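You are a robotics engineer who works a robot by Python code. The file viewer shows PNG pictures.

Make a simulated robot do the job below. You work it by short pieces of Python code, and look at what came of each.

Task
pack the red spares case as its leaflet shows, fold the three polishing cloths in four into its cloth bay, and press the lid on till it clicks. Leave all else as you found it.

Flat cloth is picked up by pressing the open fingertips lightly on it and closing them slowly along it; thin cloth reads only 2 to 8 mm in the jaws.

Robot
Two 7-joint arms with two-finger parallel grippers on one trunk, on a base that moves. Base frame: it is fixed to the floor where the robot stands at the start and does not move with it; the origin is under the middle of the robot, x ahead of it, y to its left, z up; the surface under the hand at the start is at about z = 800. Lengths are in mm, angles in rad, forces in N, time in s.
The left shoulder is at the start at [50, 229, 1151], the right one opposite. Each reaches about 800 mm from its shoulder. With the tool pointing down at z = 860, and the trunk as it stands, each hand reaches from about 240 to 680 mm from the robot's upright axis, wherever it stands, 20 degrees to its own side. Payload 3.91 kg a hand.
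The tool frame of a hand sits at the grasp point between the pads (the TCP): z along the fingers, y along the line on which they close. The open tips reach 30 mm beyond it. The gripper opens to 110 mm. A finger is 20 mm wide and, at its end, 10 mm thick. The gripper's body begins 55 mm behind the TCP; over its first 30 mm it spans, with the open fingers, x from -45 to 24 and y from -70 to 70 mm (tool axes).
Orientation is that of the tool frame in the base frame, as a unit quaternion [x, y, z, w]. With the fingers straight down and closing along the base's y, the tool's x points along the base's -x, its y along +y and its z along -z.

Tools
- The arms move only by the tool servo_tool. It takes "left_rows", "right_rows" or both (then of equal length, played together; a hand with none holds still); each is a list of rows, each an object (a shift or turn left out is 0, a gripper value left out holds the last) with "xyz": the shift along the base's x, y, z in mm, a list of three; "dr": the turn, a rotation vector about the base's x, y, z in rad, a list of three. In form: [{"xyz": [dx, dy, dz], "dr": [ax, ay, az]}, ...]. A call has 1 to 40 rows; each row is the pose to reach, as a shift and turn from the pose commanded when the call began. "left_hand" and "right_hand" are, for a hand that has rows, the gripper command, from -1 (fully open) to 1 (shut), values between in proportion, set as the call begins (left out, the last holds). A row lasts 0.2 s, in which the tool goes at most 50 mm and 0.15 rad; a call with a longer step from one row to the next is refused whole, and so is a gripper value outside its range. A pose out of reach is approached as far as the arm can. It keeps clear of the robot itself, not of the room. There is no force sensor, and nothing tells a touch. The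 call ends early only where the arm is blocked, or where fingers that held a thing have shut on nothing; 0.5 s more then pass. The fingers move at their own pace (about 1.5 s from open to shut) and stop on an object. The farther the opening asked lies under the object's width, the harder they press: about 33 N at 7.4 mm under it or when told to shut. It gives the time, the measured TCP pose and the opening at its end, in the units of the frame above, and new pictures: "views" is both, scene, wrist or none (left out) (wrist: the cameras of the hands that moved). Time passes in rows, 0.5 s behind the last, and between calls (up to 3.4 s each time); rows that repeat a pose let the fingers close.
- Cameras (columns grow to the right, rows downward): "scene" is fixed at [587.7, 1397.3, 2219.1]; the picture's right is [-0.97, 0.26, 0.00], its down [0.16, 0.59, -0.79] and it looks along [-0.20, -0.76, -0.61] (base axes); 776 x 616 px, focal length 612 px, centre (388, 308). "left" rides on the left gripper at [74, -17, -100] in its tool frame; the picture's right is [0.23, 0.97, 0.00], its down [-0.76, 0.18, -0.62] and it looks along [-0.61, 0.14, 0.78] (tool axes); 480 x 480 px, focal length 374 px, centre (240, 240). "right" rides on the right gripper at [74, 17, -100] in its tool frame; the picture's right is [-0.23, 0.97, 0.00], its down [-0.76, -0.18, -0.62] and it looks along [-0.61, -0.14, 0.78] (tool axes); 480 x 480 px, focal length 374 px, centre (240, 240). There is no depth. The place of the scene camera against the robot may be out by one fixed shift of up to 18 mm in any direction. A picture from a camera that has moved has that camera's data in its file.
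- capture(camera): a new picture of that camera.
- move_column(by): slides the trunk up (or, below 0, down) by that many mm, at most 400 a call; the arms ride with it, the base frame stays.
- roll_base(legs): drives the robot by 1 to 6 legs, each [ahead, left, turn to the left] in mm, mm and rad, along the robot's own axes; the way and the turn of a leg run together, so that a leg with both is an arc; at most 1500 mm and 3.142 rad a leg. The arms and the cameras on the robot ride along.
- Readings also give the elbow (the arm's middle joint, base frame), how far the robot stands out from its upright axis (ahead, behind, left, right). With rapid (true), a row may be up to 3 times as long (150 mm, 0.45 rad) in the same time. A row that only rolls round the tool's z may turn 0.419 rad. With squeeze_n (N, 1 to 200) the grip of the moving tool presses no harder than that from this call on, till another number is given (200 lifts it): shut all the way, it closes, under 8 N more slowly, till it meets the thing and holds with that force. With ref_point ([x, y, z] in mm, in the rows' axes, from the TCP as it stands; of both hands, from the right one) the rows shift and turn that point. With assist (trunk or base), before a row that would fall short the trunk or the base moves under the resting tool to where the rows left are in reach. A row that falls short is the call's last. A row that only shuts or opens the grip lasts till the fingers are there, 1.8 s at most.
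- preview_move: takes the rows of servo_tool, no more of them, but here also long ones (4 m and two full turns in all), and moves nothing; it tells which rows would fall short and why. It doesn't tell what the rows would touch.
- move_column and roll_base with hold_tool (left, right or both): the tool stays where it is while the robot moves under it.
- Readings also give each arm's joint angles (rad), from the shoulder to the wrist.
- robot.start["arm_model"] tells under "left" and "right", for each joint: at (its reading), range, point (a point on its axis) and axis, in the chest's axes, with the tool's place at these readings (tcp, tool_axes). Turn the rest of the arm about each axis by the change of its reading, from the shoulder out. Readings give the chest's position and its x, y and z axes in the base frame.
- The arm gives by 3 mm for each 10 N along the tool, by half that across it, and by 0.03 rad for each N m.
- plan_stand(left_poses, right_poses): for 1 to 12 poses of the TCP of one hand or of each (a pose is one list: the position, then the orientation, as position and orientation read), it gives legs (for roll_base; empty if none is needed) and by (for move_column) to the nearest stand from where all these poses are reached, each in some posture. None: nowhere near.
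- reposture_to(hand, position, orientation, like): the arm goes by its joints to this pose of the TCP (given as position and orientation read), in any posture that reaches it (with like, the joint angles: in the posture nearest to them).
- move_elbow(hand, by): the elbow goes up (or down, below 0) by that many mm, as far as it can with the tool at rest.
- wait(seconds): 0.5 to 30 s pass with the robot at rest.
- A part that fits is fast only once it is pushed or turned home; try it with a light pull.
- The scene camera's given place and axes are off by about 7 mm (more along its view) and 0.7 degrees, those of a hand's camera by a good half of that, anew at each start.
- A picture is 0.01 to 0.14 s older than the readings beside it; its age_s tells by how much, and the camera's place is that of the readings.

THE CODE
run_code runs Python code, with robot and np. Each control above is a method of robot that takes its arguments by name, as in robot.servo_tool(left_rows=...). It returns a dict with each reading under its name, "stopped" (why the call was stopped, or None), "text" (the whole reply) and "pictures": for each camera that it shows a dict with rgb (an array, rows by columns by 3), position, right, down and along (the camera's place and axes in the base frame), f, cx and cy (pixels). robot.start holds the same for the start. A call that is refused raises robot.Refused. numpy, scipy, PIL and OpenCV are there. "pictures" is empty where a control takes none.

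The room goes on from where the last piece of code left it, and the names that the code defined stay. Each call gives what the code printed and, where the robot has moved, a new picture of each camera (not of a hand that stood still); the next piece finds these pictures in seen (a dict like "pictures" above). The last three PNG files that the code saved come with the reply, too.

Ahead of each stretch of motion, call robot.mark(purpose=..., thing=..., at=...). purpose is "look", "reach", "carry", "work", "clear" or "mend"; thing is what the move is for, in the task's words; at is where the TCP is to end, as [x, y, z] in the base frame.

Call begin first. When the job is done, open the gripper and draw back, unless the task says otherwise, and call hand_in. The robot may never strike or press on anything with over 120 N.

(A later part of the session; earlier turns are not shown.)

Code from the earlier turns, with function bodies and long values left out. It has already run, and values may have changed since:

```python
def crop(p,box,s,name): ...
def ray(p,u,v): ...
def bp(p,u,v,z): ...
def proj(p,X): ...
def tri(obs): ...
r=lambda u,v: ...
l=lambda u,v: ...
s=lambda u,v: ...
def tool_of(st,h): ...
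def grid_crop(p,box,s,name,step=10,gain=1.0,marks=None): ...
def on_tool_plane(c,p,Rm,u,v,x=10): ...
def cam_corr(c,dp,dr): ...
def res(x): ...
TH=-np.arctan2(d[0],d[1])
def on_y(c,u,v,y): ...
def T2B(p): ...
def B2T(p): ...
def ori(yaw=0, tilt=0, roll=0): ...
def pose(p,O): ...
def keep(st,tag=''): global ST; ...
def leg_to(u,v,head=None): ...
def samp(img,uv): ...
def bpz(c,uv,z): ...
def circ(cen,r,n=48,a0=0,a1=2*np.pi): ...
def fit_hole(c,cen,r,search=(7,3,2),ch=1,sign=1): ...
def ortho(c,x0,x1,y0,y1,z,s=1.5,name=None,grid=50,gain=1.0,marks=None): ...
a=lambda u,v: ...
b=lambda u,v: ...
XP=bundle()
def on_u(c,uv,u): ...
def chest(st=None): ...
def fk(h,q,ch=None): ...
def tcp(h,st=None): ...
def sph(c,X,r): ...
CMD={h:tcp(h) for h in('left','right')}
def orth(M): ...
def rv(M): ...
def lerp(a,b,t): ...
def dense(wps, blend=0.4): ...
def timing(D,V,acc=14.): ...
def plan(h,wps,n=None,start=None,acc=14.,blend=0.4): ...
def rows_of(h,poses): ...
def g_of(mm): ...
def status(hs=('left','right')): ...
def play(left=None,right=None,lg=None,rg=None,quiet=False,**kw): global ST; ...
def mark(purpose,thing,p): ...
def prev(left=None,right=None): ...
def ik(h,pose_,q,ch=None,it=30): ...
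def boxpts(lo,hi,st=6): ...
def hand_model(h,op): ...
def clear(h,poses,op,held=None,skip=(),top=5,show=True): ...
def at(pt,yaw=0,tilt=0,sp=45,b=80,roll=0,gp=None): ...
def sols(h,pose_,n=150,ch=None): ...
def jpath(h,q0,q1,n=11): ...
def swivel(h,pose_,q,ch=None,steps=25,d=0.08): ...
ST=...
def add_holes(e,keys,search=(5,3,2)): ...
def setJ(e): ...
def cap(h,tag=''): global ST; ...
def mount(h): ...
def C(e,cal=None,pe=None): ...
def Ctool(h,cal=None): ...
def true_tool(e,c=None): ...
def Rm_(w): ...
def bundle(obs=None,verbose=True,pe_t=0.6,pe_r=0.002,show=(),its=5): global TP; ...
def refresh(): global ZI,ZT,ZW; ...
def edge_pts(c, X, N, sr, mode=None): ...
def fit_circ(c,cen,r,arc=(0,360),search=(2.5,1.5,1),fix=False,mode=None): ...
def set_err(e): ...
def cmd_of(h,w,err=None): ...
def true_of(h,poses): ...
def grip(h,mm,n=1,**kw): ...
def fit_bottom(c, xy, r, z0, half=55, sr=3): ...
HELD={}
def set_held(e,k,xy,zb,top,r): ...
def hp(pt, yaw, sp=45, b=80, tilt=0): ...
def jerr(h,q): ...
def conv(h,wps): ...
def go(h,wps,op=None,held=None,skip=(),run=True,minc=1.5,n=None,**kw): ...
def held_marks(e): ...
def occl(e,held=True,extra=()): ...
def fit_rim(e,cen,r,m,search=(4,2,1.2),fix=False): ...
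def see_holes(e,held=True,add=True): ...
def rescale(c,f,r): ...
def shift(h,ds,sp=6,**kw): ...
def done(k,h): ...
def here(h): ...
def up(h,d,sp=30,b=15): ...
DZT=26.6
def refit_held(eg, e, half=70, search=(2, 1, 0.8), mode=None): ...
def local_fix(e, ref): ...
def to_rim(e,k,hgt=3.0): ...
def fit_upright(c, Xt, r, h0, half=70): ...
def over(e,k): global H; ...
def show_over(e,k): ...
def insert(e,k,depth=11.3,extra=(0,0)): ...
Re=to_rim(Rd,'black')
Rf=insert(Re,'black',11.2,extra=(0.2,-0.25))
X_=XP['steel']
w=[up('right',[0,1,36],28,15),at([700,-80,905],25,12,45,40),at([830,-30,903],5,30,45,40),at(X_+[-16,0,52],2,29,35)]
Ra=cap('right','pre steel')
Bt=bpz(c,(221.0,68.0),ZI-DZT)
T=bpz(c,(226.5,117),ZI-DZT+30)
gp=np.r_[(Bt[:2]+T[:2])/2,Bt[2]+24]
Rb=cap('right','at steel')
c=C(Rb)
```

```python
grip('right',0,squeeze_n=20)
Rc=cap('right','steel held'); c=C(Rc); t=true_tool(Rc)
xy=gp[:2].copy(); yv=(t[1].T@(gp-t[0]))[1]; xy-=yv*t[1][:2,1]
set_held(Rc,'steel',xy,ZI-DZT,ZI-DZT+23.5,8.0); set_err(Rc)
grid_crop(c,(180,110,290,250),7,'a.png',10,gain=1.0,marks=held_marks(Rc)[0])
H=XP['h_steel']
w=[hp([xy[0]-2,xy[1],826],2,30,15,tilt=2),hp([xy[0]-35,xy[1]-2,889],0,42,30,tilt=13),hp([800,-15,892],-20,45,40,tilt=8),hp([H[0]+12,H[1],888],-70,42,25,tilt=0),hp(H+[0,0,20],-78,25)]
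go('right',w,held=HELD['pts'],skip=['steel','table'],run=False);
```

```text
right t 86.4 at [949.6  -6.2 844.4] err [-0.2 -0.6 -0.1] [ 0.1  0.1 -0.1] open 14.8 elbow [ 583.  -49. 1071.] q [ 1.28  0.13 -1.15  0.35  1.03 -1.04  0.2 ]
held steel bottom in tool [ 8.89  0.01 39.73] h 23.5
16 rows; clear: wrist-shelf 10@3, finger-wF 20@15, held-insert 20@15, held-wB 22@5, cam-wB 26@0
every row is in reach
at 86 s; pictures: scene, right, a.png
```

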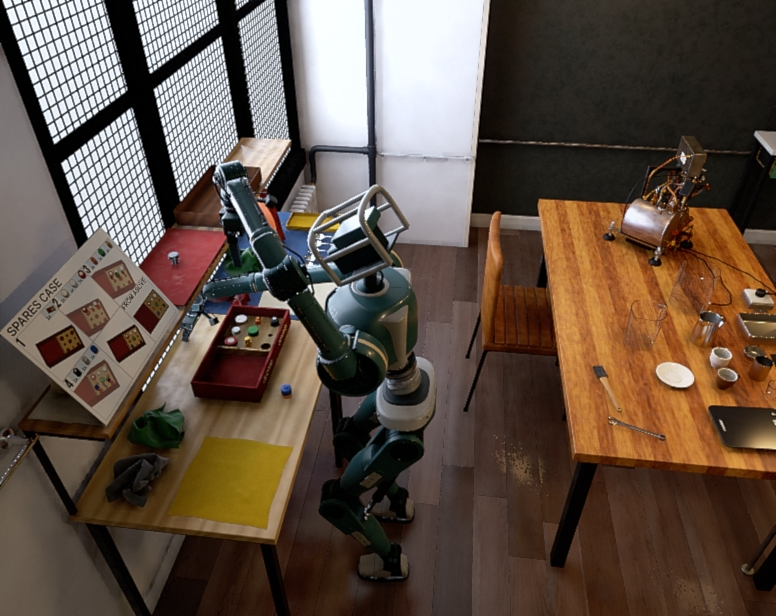

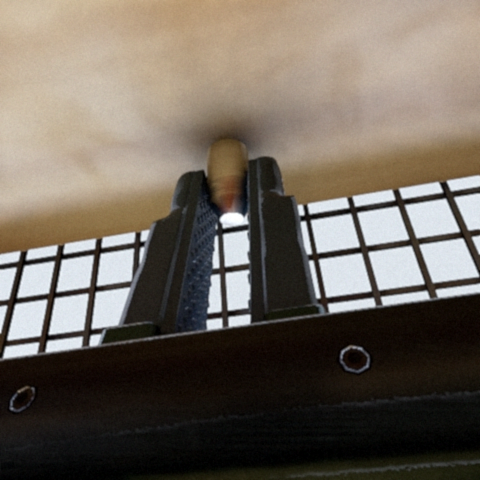

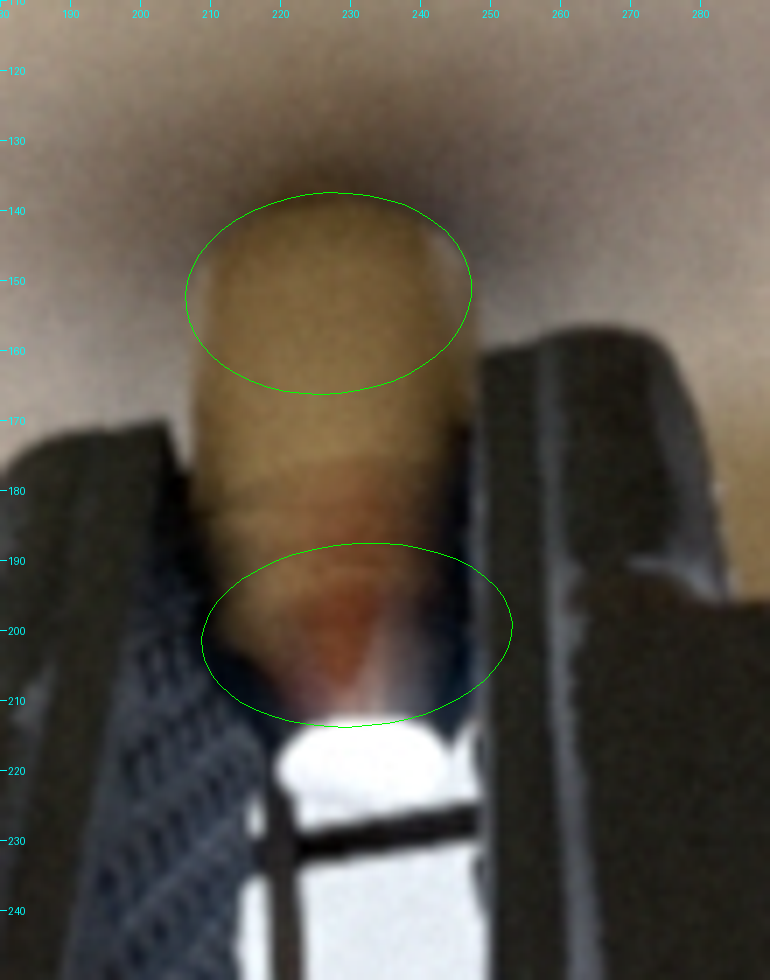

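```python
w[1]=hp([xy[0]-38,xy[1]-2,888],0,42,30,tilt=16)
mark('carry','the steel spare',hp(H+[0,0,-8],-78)[0])
go('right',w,held=HELD['pts'],skip=['steel','table'],minc=8)
Rd=cap('right','steel over hole')
over(Rd,'steel'); B0=HELD['B'].copy(); refit_held(Rc,Rd,half=60); show_over(Rd,'steel'); print(B0)
```

```text
16 rows; clear: wrist-shelf 18@3, finger-wF 20@15, held-insert 20@15, held-wB 21@5, cam-wB 26@0
right t 90.0 at [660.9 -35.4 891. ] err [-0.5  0.   0.2] [-0.1  0.1  0.1] open 14.8 elbow [ 507. -231. 1070.] q [ 1.21  0.77 -1.41  1.94  1.05 -1.9   2.48]
 hole steel [0.7 0.7 0. ] r 8.62 res 0.1 seen 1.0
chi2 98.5 237 tip [ 9.5  0.9 27.7]
h_steel [661.4 -39.4 828.2] 0.4
bottom (array([956.63975846,  -0.80694969, 801.56384335]), 8.0, 0.08, 60)
held steel bottom in tool [ 7.95  0.13 40.32] h 23.5
offset [-0.65 -1.04 20.41] [0.002 0.003 1.   ]
[ 8.89075851  0.01118775 39.72876366]
at 90 s; pictures: scene, right, a.png
```

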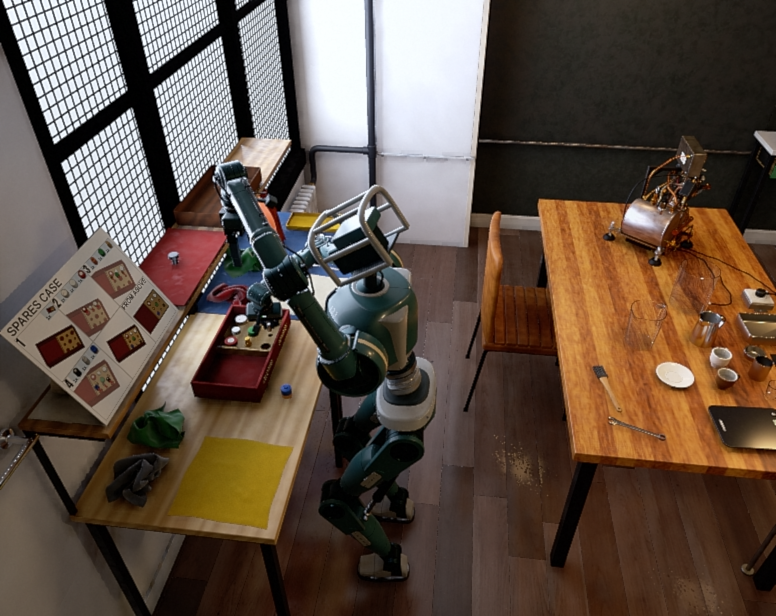

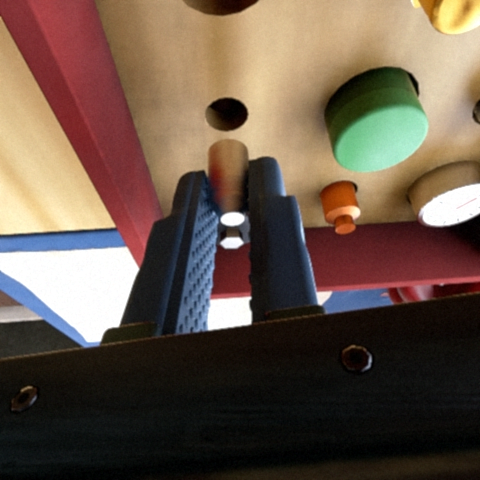

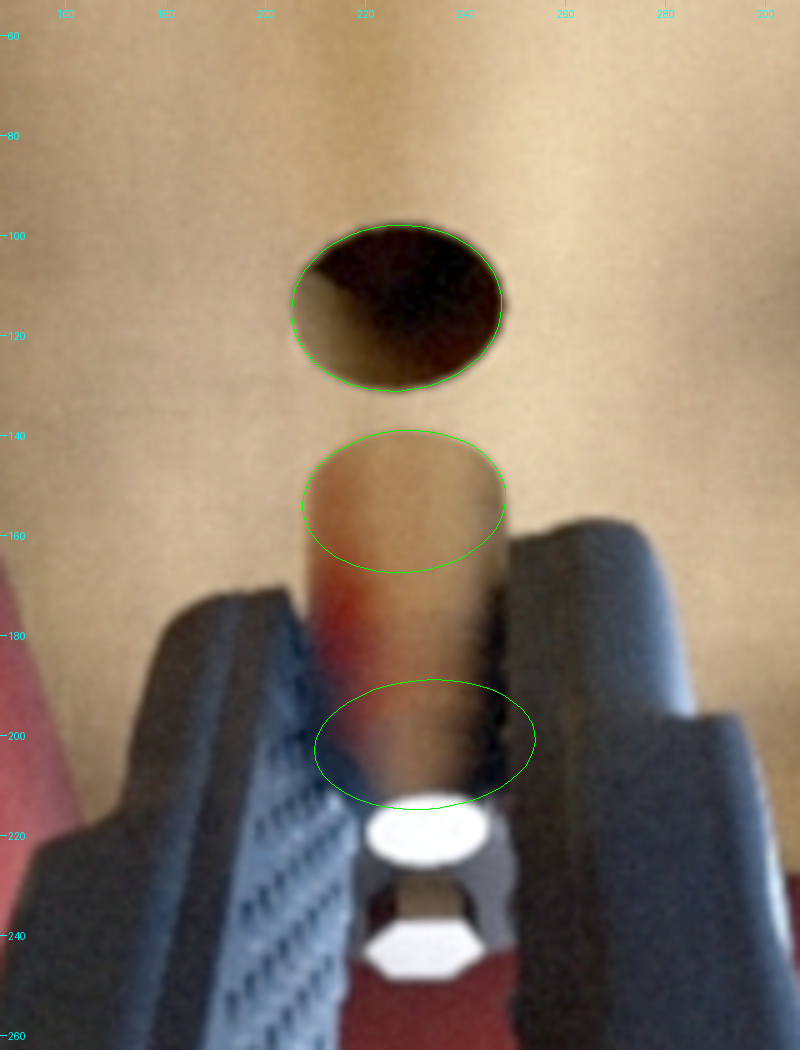

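```python
HELD['B'][:]=[8.3,0.15,40.15]
Re=to_rim(Rd,'steel'); print(Rd['pe'])
```

```text
right t 90.8 at [662.2 -34.7 873.4] err [0.  0.1 0. ] [-0.1  0.2  0.3] open 14.8 elbow [ 506. -228. 1063.] q [ 1.18  0.76 -1.43  1.92  1.02 -1.86  2.48]
 hole blue [ 0.2 -0.   0. ] r 17.84 res 0.06 seen 0.44
offset [0.49 0.09 2.91]
[-0.36000883 -0.16055265  0.13316218 -0.0003786   0.00048699 -0.00044869]
at 91 s; pictures: scene, right, a.png
```

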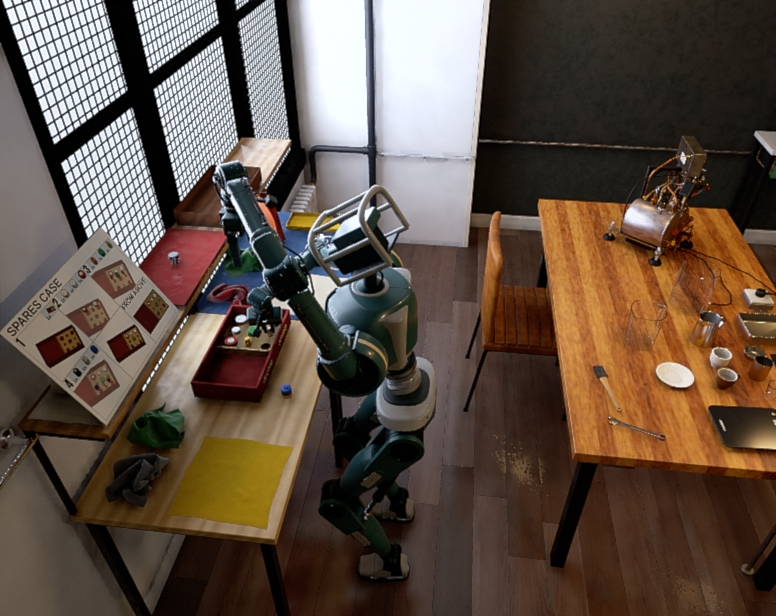

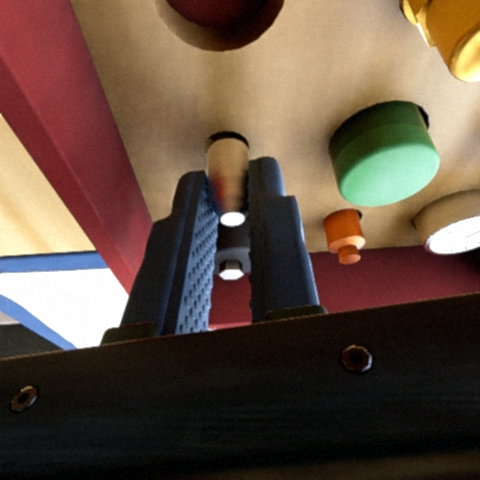

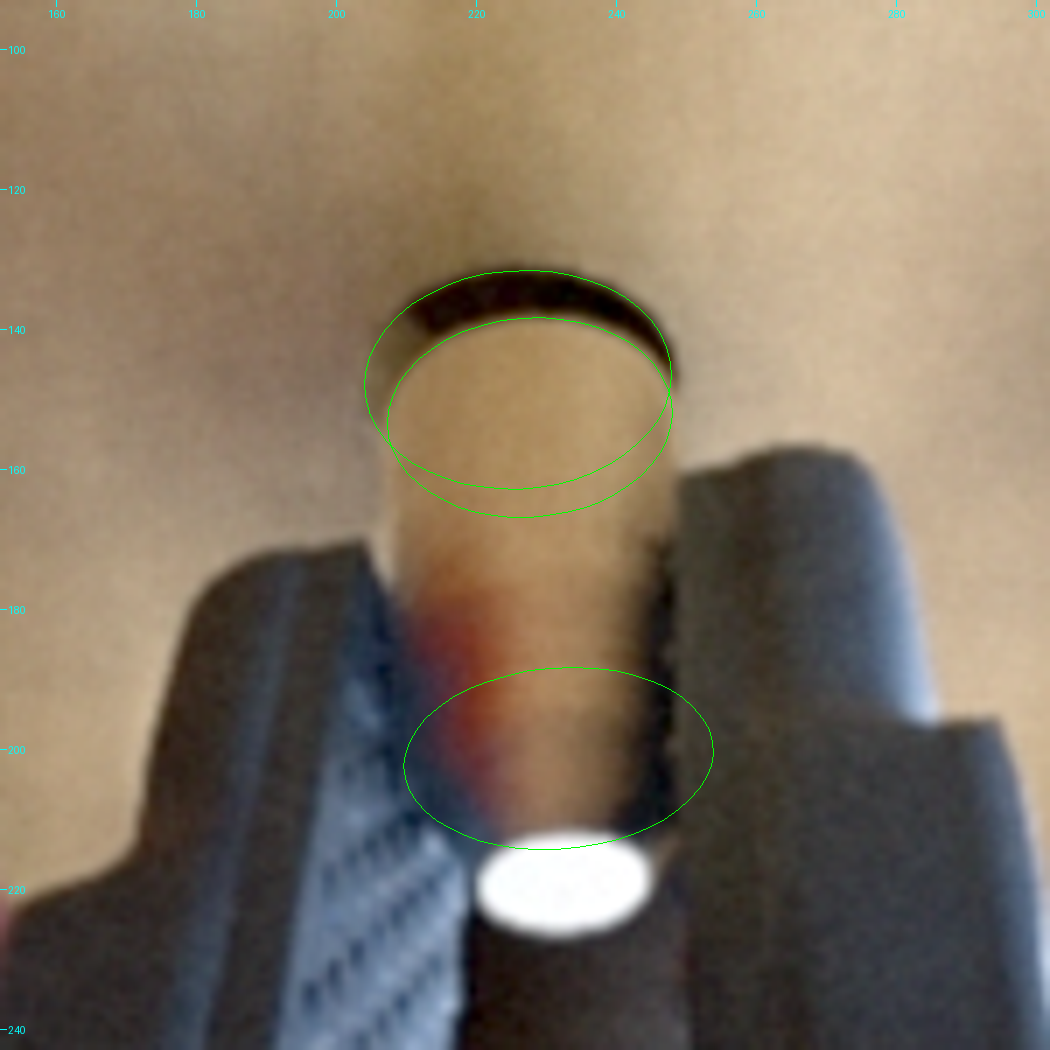

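```python
Rf=insert(Re,'steel',7.8,extra=(0.25,0.05))
```

```text
right t 92.3 at [662.  -35.1 862.6] err [ 0.2 -0.2 -0.1] [-0.3  0.3  0.2] open 14.8 elbow [ 505. -227. 1058.] q [ 1.16  0.76 -1.44  1.91  1.   -1.84  2.48]
 hole blue [-0.1 -0.   0. ] r 17.84 res 0.06 seen 0.53
offset [ 0.06 -0.61 -8.18]
at 92 s; pictures: scene, right, a.png
```

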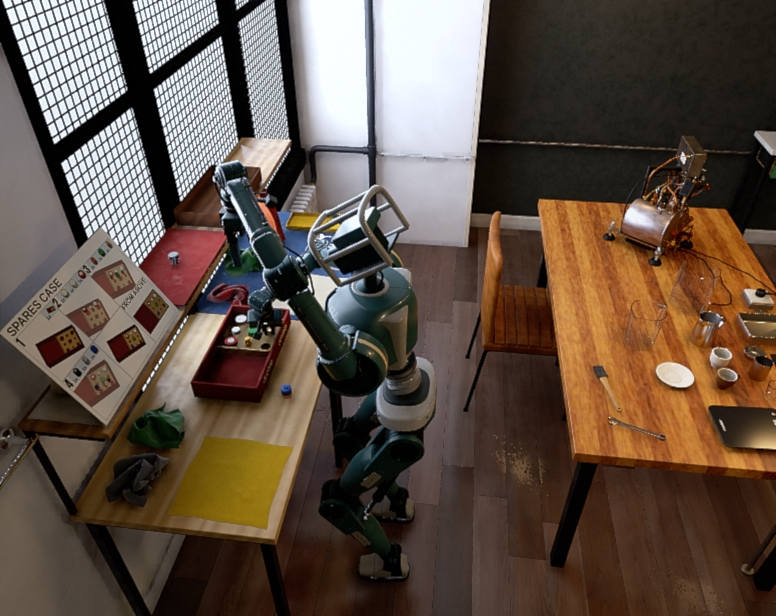

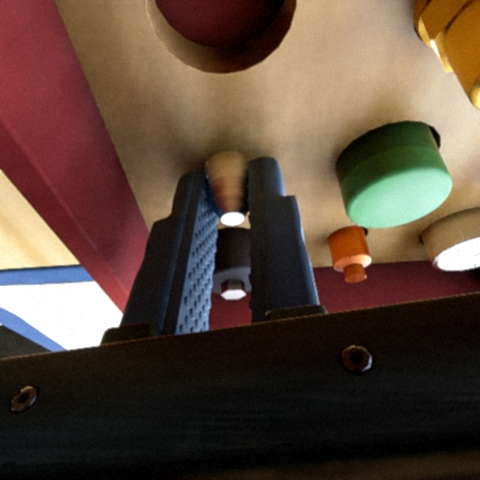

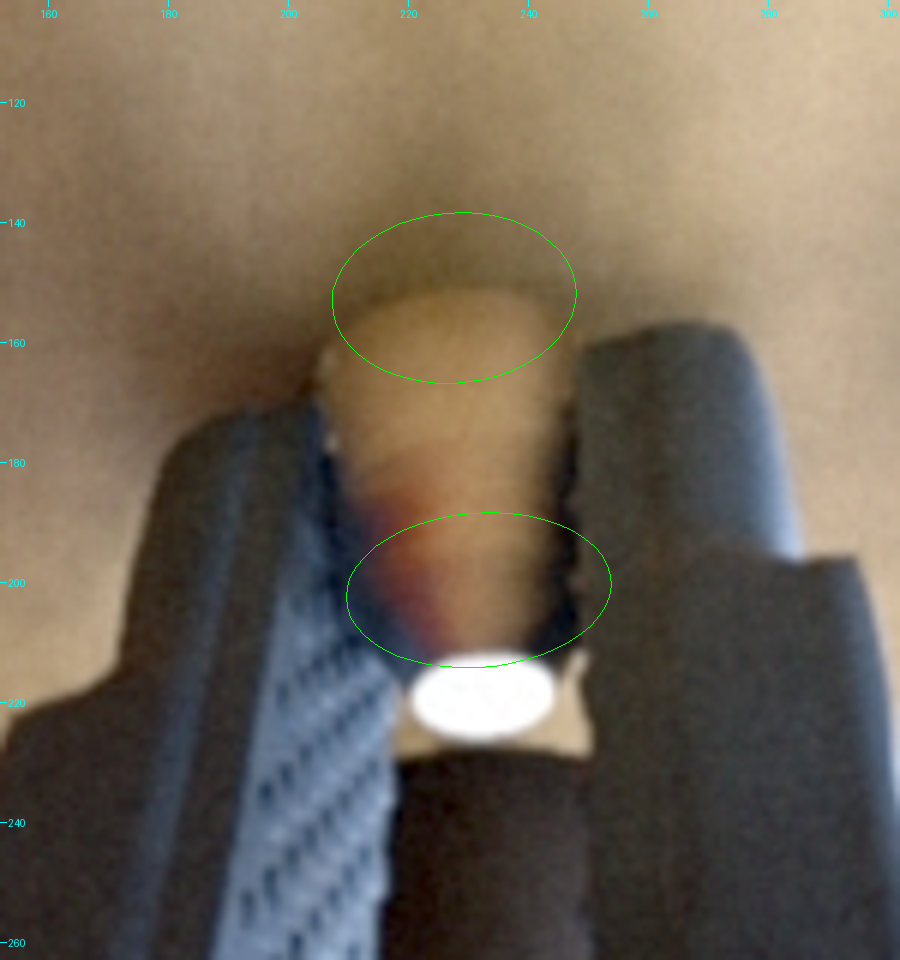

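```python
mark('clear','the steel spare',CMD['right'][0])
grip('right',22); done('steel',31); set_err(Rf)
X_=XP['blue']; print(X_)
w=[up('right',[1,2,38],28,15),at([650,20,910],-55,14,45,40),at(X_+[0,0,58],12,0,35)]
prev(right=plan('right',w+[at(X_+[0,0,-12],12,0)]))
mark('reach','the blue spare',X_)
go('right',w,op=30,skip=['steel'],minc=2)
Ra=cap('right','pre blue'); c=C(Ra)
grid_crop(c,(160,50,310,200),7,'a.png',10,gain=1.2,marks=[proj(c,circ([*X_[:2],z],r_)) for z,r_ in((ZI-DZT,17),(X_[2],7))])
```

```text
right t 92.9 at [662.1 -34.5 863.5] err [0.3 0.4 0.8] [-0.1  0.1  0. ] open 22.0 elbow [ 506. -228. 1061.] q [ 1.18  0.76 -1.46  1.91  1.01 -1.83  2.49]
[537.70358705 211.94101625 842.36006311]
every row is in reach
18 rows; clear: finger-wF 6@0, finger-insert 15@0, finger-green 17@0, finger-black 30@0, finger-brass 40@0
right t 96.8 at [540.9 211.2 918.7] err [-0.1  0.3 -0.3] [-0.1  0.1 -0.1] open 29.9 elbow [ 579.  -86. 1074.] q [ 1.31  0.25 -1.49  2.04  1.34 -1.7   1.58]
at 97 s; pictures: scene, right, a.png
```

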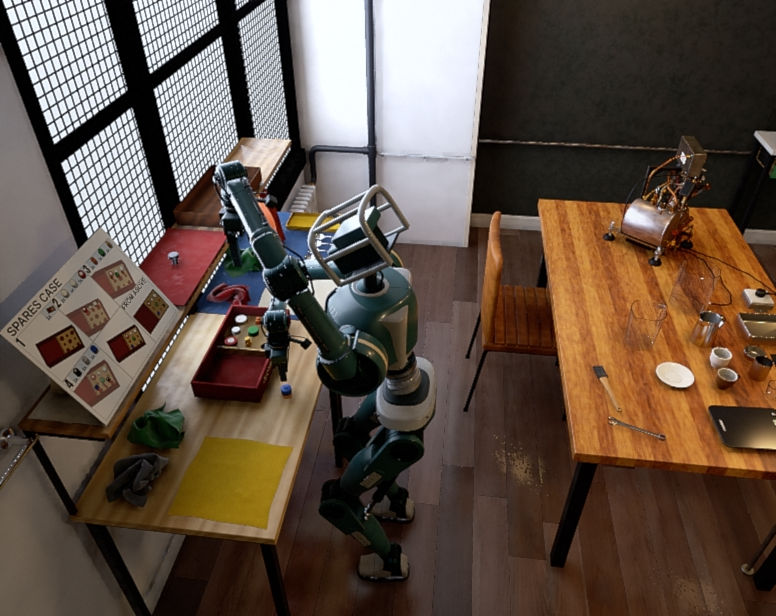

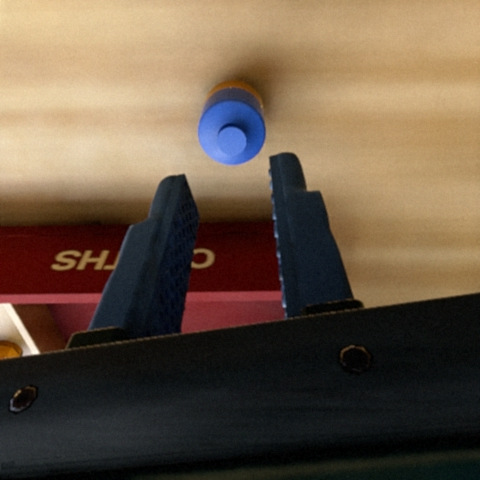

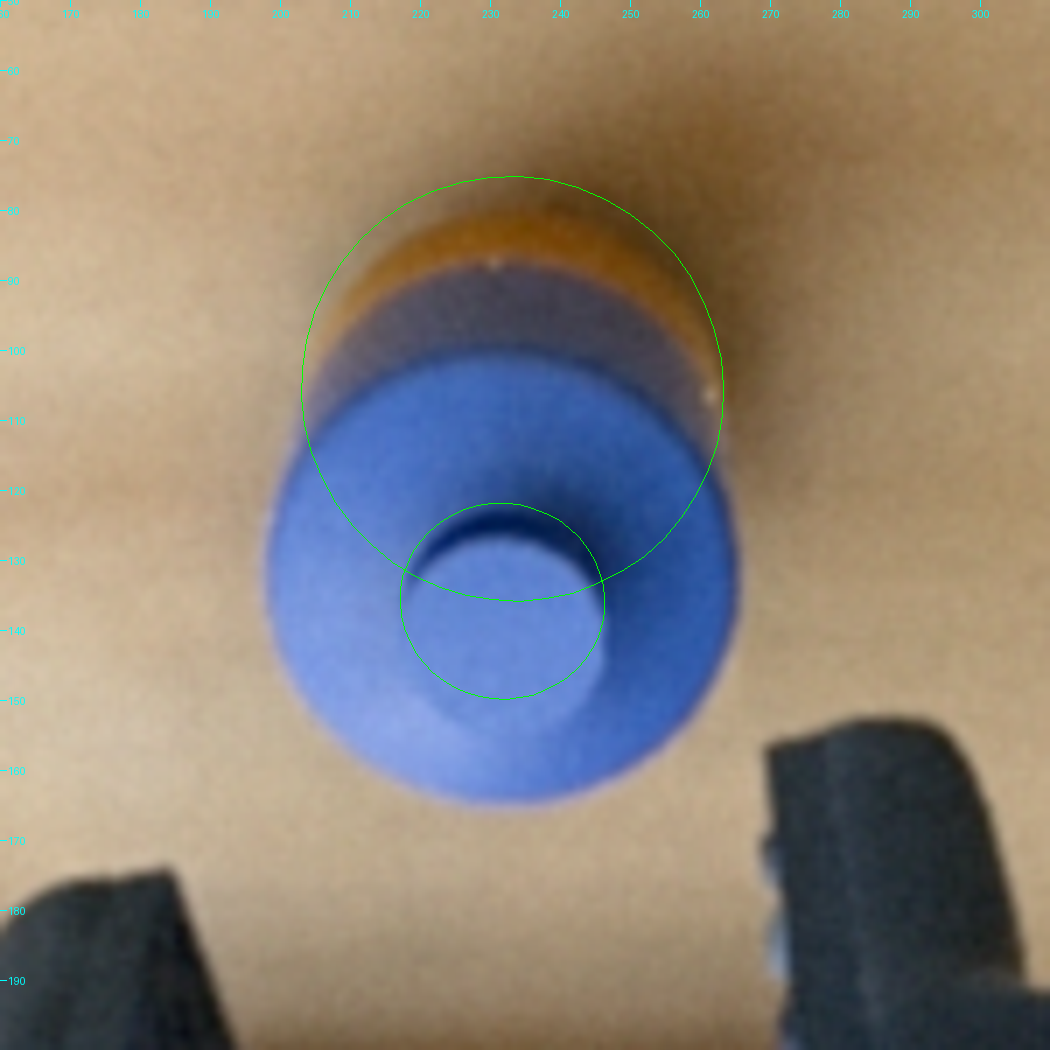

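```python
f=fit_circ(c,bpz(c,(231.7,133),ZI-DZT+30),17,search=(1.5,1),mode=[.4,.1,-.6]); print(f)
Bt,T=fit_upright(c,f[0],17,30)
set_err(Ra); gp=np.r_[Bt[:2],Bt[2]+27]
go('right',[at(gp+[0,0,32],12,0,22),at(gp,12,0,15)],op=50,skip=['blue'])
Rb=cap('right','at blue'); c=C(Rb); f=fit_circ(c,T,17,search=(1.5,1),mode=[.4,.1,-.6]); print(f); Bt2,T2=fit_upright(c,f[0],17,30)
t=true_tool(Rb); d_=t[1].T@(Bt2-t[0]); print('in tool',d_); assert abs(d_[1])<2.5 and abs(d_[0])<4
grip('right',0,squeeze_n=20)
Rc=cap('right','blue held'); c=C(Rc); r_=(ST['right_opening']+1.4)/2; f=fit_circ(c,T2,17,search=(1.5,1),mode=[.4,.1,-.6]); print(f)
Bt,T=fit_upright(c,f[0],r_,30)
set_held(Rc,'blue',Bt[:2],Bt[2],T[2],r_); set_err(Rc)
grid_crop(c,(150,100,320,270),6,'a.png',10,gain=1.3,marks=held_marks(Rc)[0])
```

```text
(array([541.11921625, 211.44763864, 831.56384335]), np.float64(17.125106918446797), 0.11, 60)
bottom (array([543.54506885, 211.46366942, 801.56384335]), 17, 0.22, 60) top [543.52 211.23 825.77] h 24.2
5 rows; clear: finger-table 19@4, body-wF 34@4, body-wL 45@4, finger-wF 53@3, finger-floor 63@4
right t 98.3 at [546.6 209.8 846.3] err [-0.1  0.5 -0.6] [0.1 0.1 0.1] open 50.0 elbow [ 569.  -91. 1043.] q [ 1.21  0.27 -1.62  1.96  1.19 -1.57  1.51]
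(array([544.8378024 , 211.22726448, 825.7703313 ]), np.float64(18.117239936837453), 0.11, 60)
bottom (array([540.08003601, 211.90964613, 801.56384335]), 17, 0.1, 60) top [540.06 211.56 833.26] h 31.7
in tool [ 3.26354407  0.95705101 43.62949793]
right t 99.4 at [546.7 209.5 846.4] err [ 0.   0.2 -0.5] [0.1 0.1 0.1] open 32.8 elbow [ 569.  -91. 1043.] q [ 1.21  0.27 -1.62  1.96  1.19 -1.57  1.51]
(array([540.6834201 , 210.40998786, 833.25904373]), np.float64(17.175756972146925), 0.2, 60)
bottom (array([540.56733127, 210.91124284, 801.56384335]), 17.099999999999998, 0.11, 60) top [540.53 210.42 833.5 ] h 31.9
held blue bottom in tool [ 3.07  0.2  43.72] h 31.9
at 99 s; pictures: scene, right, a.png
```

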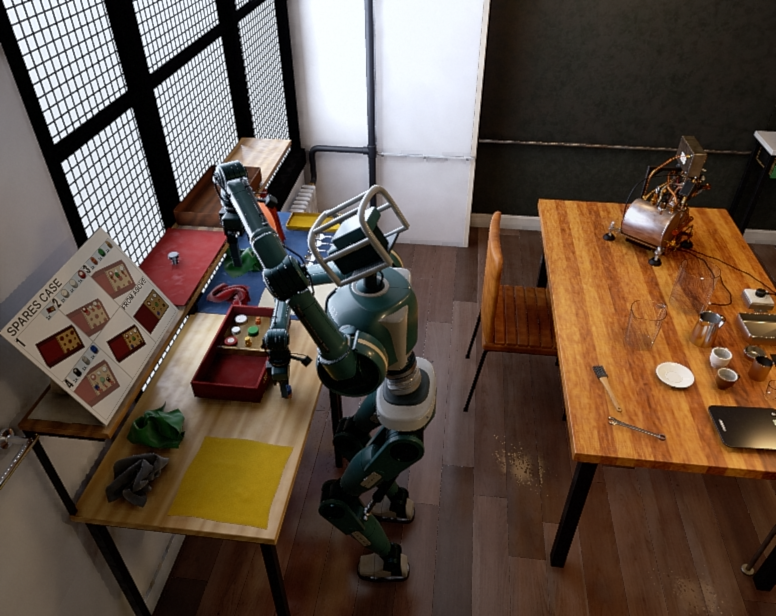

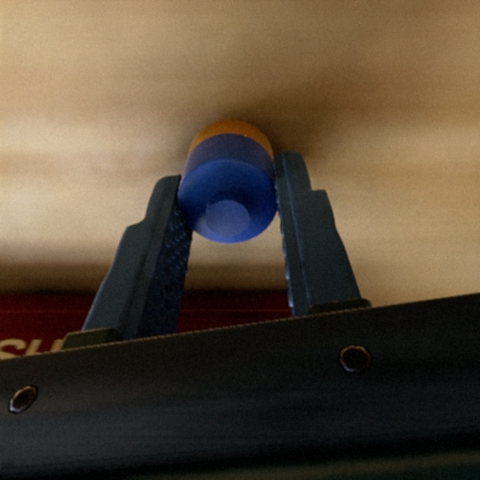

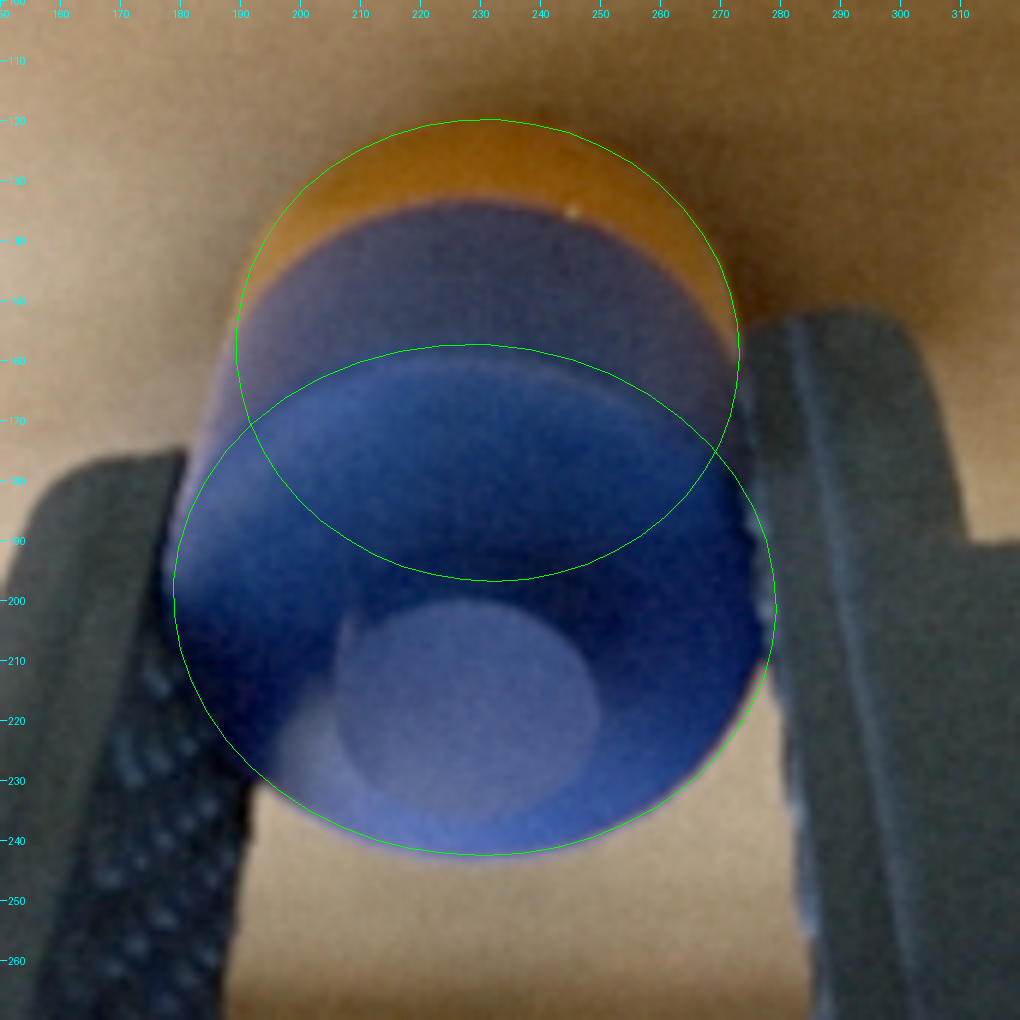

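```python
HELD['B'][1]=0.0
xy=Bt[:2]; H=XP['h_blue']
w=[hp([xy[0]+3,xy[1]-3,838],12,35,20),hp([xy[0]+28,xy[1]-40,895],12,45,30),hp([H[0]+2,H[1]+25,892],12,45,25),hp(H+[0,0,28],12,22)]
mark('carry','the blue spare',hp(H+[0,0,-11],12)[0])
go('right',w,held=HELD['pts'],skip=['blue','table'],minc=5)
Rd=cap('right','blue over hole')
over(Rd,'blue'); show_over(Rd,'blue')
```

```text
10 rows; clear: held-wF 22@9, held-div 23@9, finger-wF 27@9, held-insert 28@9, finger-div 31@9
right t 101.8 at [666.   17.4 901.8] err [-0.3  0.2 -0.5] [-0.2  0.1 -0.1] open 32.8 elbow [ 508. -238. 1093.] q [ 1.31  0.8  -1.43  1.9   1.37 -1.58  0.89]
 hole blue [ 0.1 -0.   0. ] r 17.54 res 0.06 seen 0.47
chi2 98.5 239 tip [ 9.5  0.9 27.7]
h_blue [661.4  19.6 828.1] 0.4
offset [-0.35  0.27 28.19] [0.    0.005 1.   ]
at 102 s; pictures: scene, right, a.png
```

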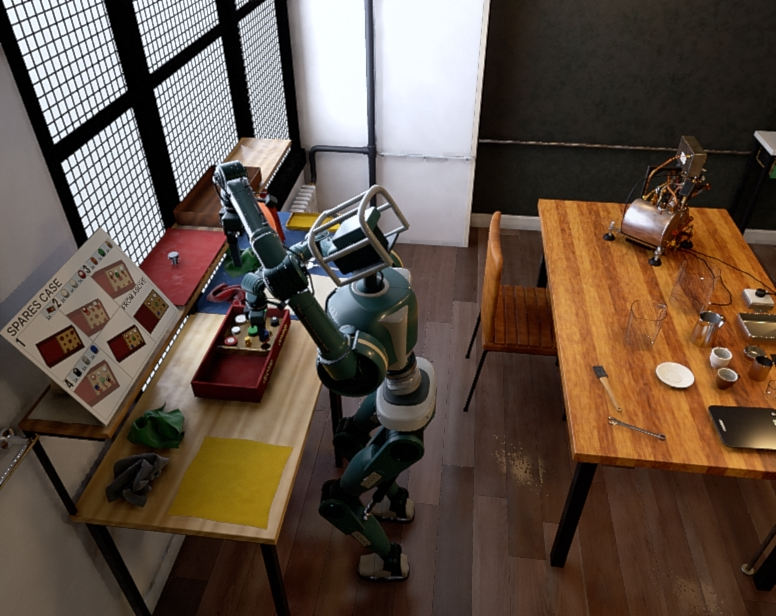

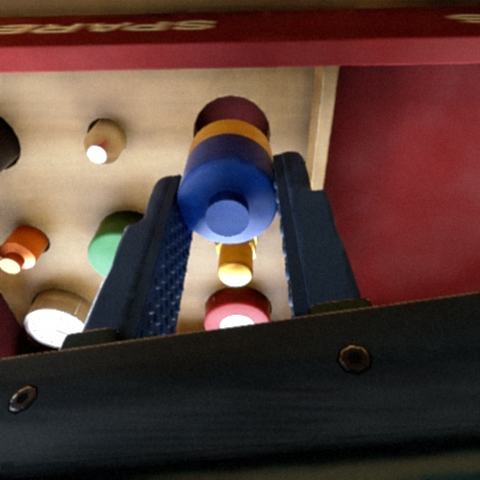

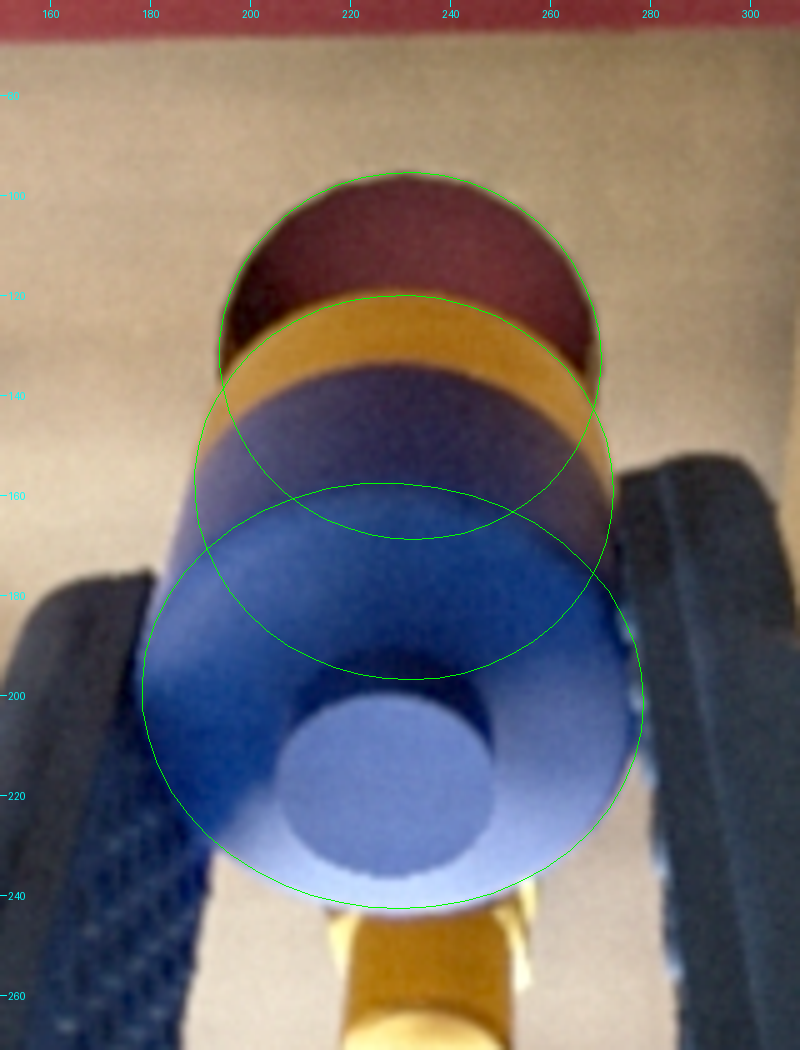

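```python
HELD['B'][0]+=0.15; HELD['B'][1]=-0.1
Re=to_rim(Rd,'blue')
```

```text
right t 102.8 at [666.8  17.1 876.3] err [ 0.1  0.2 -0.8] [-0.2 -0.  -0.1] open 32.8 elbow [ 506. -237. 1082.] q [ 1.26  0.8  -1.45  1.87  1.32 -1.53  0.88]
offset [ 0.35 -0.05  2.54]
at 103 s; pictures: scene, right, a.png
```

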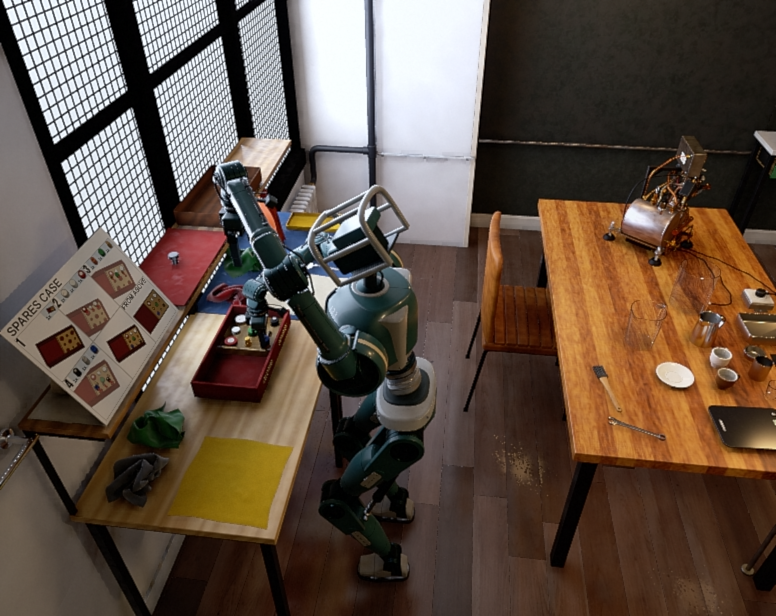

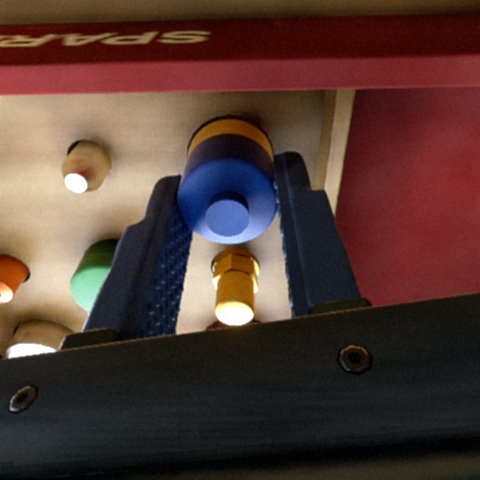

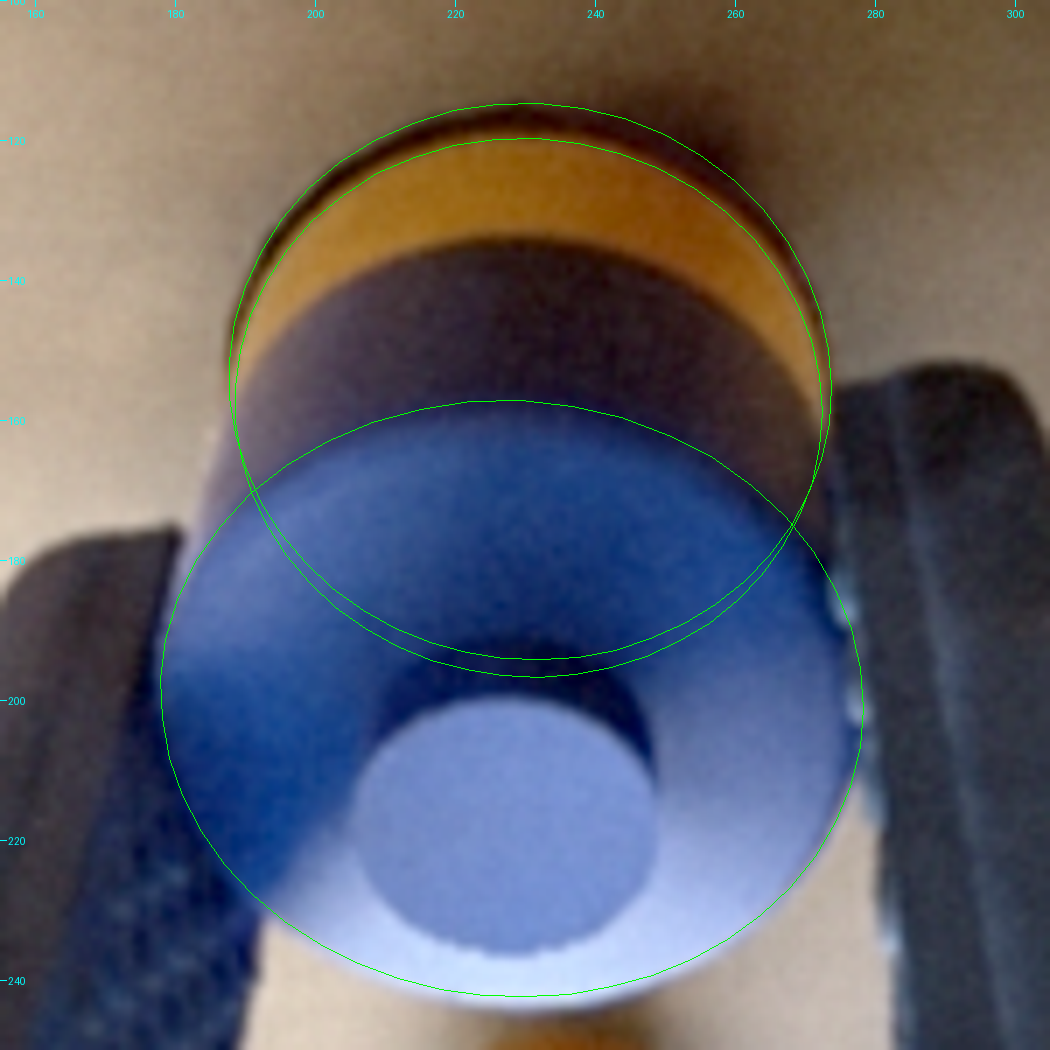

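```python
Rf=insert(Re,'blue',11.2,extra=(0.25,-0.1))
```

```text
right t 104.1 at [666.7  17.9 862.9] err [ 0.2  1.  -0.1] [-0.2  0.1 -0.1] open 32.8 elbow [ 506. -235. 1076.] q [ 1.23  0.79 -1.46  1.86  1.3  -1.51  0.88]
offset [  0.16   0.4  -11.07]
at 104 s; pictures: scene, right, a.png
```

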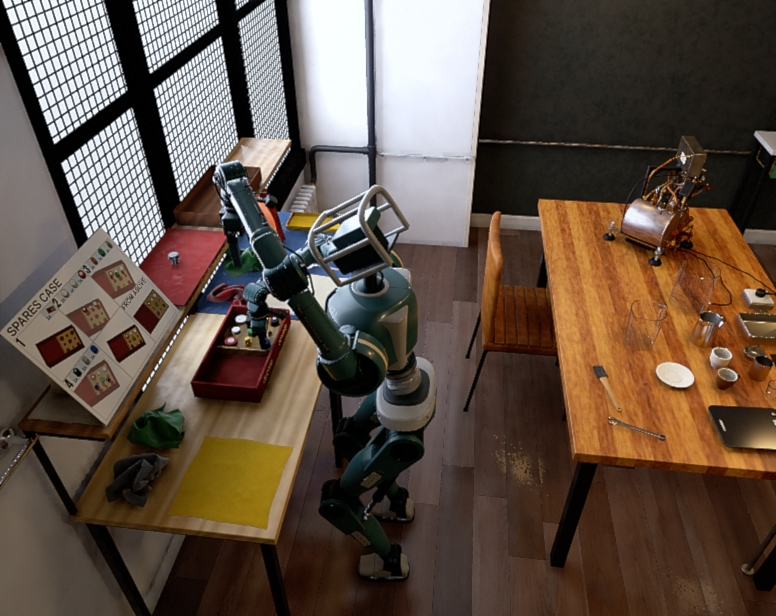

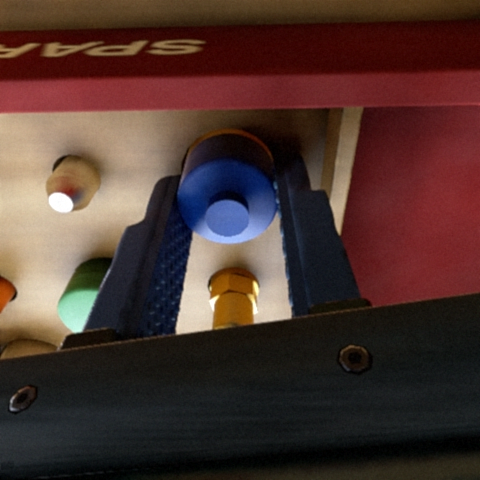

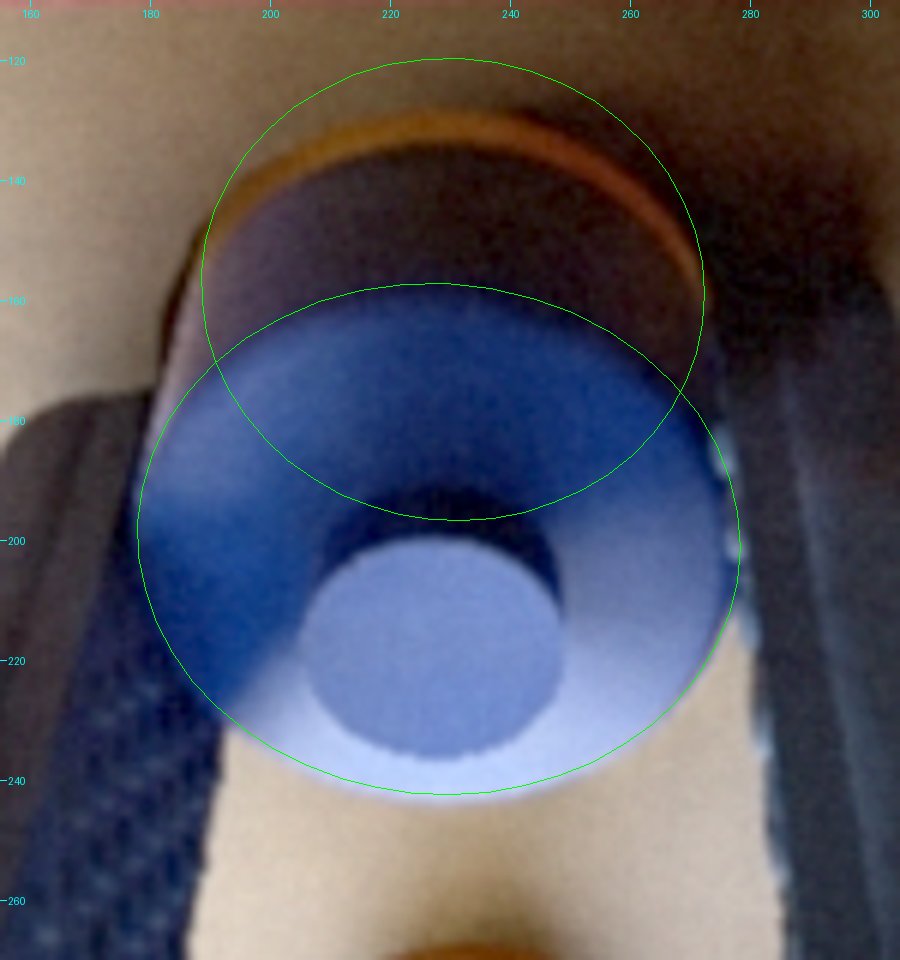

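```python
mark('clear','the blue spare',[640,20,990])
grip('right',40); done('blue',41); set_err(Rf)
w=[up('right',[0,0,40],28,20),at([635,10,985],5,3,45)]
go('right',w,op=40,skip=['blue'])
Rz=cap('right','spares packed')
grid_crop(Rz,(0,20,400,330),3,'a.png',0,gain=1.2)
def sync():
    for h in('left','right'): CMD[h]=tcp(h)
lg=leg_to(192,520); print(lg)
mark('reach','the yellow polishing cloth',[490,440,840])
ST=robot.roll_base(legs=[lg]); sync(); print(ST['stopped'],B2T(ST['robot x, y, heading'][:2]+[0]),np.degrees(ST['robot x, y, heading'][2]-TH)); status()
L2,R2b,S2=cap('left','stand2'),cap('right','stand2'),cap('scene','stand2')
ortho(C(L2),420,1020,220,760,ZI-DZT+2,2,'b.png',gain=1.3)
```

```text
right t 104.7 at [666.7  17.9 863. ] err [0.2 1.  0. ] [-0.2  0.1 -0.1] open 40.0 elbow [ 506. -235. 1076.] q [ 1.23  0.79 -1.46  1.86  1.3  -1.51  0.88]
6 rows; clear: finger-div 5@0, finger-insert 18@0, finger-steel 21@0, finger-wF 25@1, finger-brass 35@0
right t 106.3 at [ 635.     7.1 1004.5] err [-0.5  0.6  0.3] [0.1 0.  0. ] open 40.0 elbow [ 493. -259. 1135.] q [ 1.47  0.9  -1.3   2.08  1.56 -1.74  1.09]
[-39.51157535722058, 320.36419279162146, -0.009203916013793667]
None [189.95693925 517.12524714   0.        ] 0.1262750859916729
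left t 109.5 at [ 540.   557.7 1388.2] err [0. 0. 0.] [0. 0. 0.] open 110.2 elbow [ 373.  760. 1432.] q [ 2.73  0.11 -1.97  1.    2.68 -2.02  0.91]
right t 109.5 at [ 593.2  321.2 1004.1] err [0. 0. 0.] [0. 0. 0.] open 40.0 elbow [ 449.   56. 1135.] q [ 1.47  0.9  -1.3   2.08  1.55 -1.74  1.09]
at 110 s; pictures: scene, right, left, a.png, b.png
```

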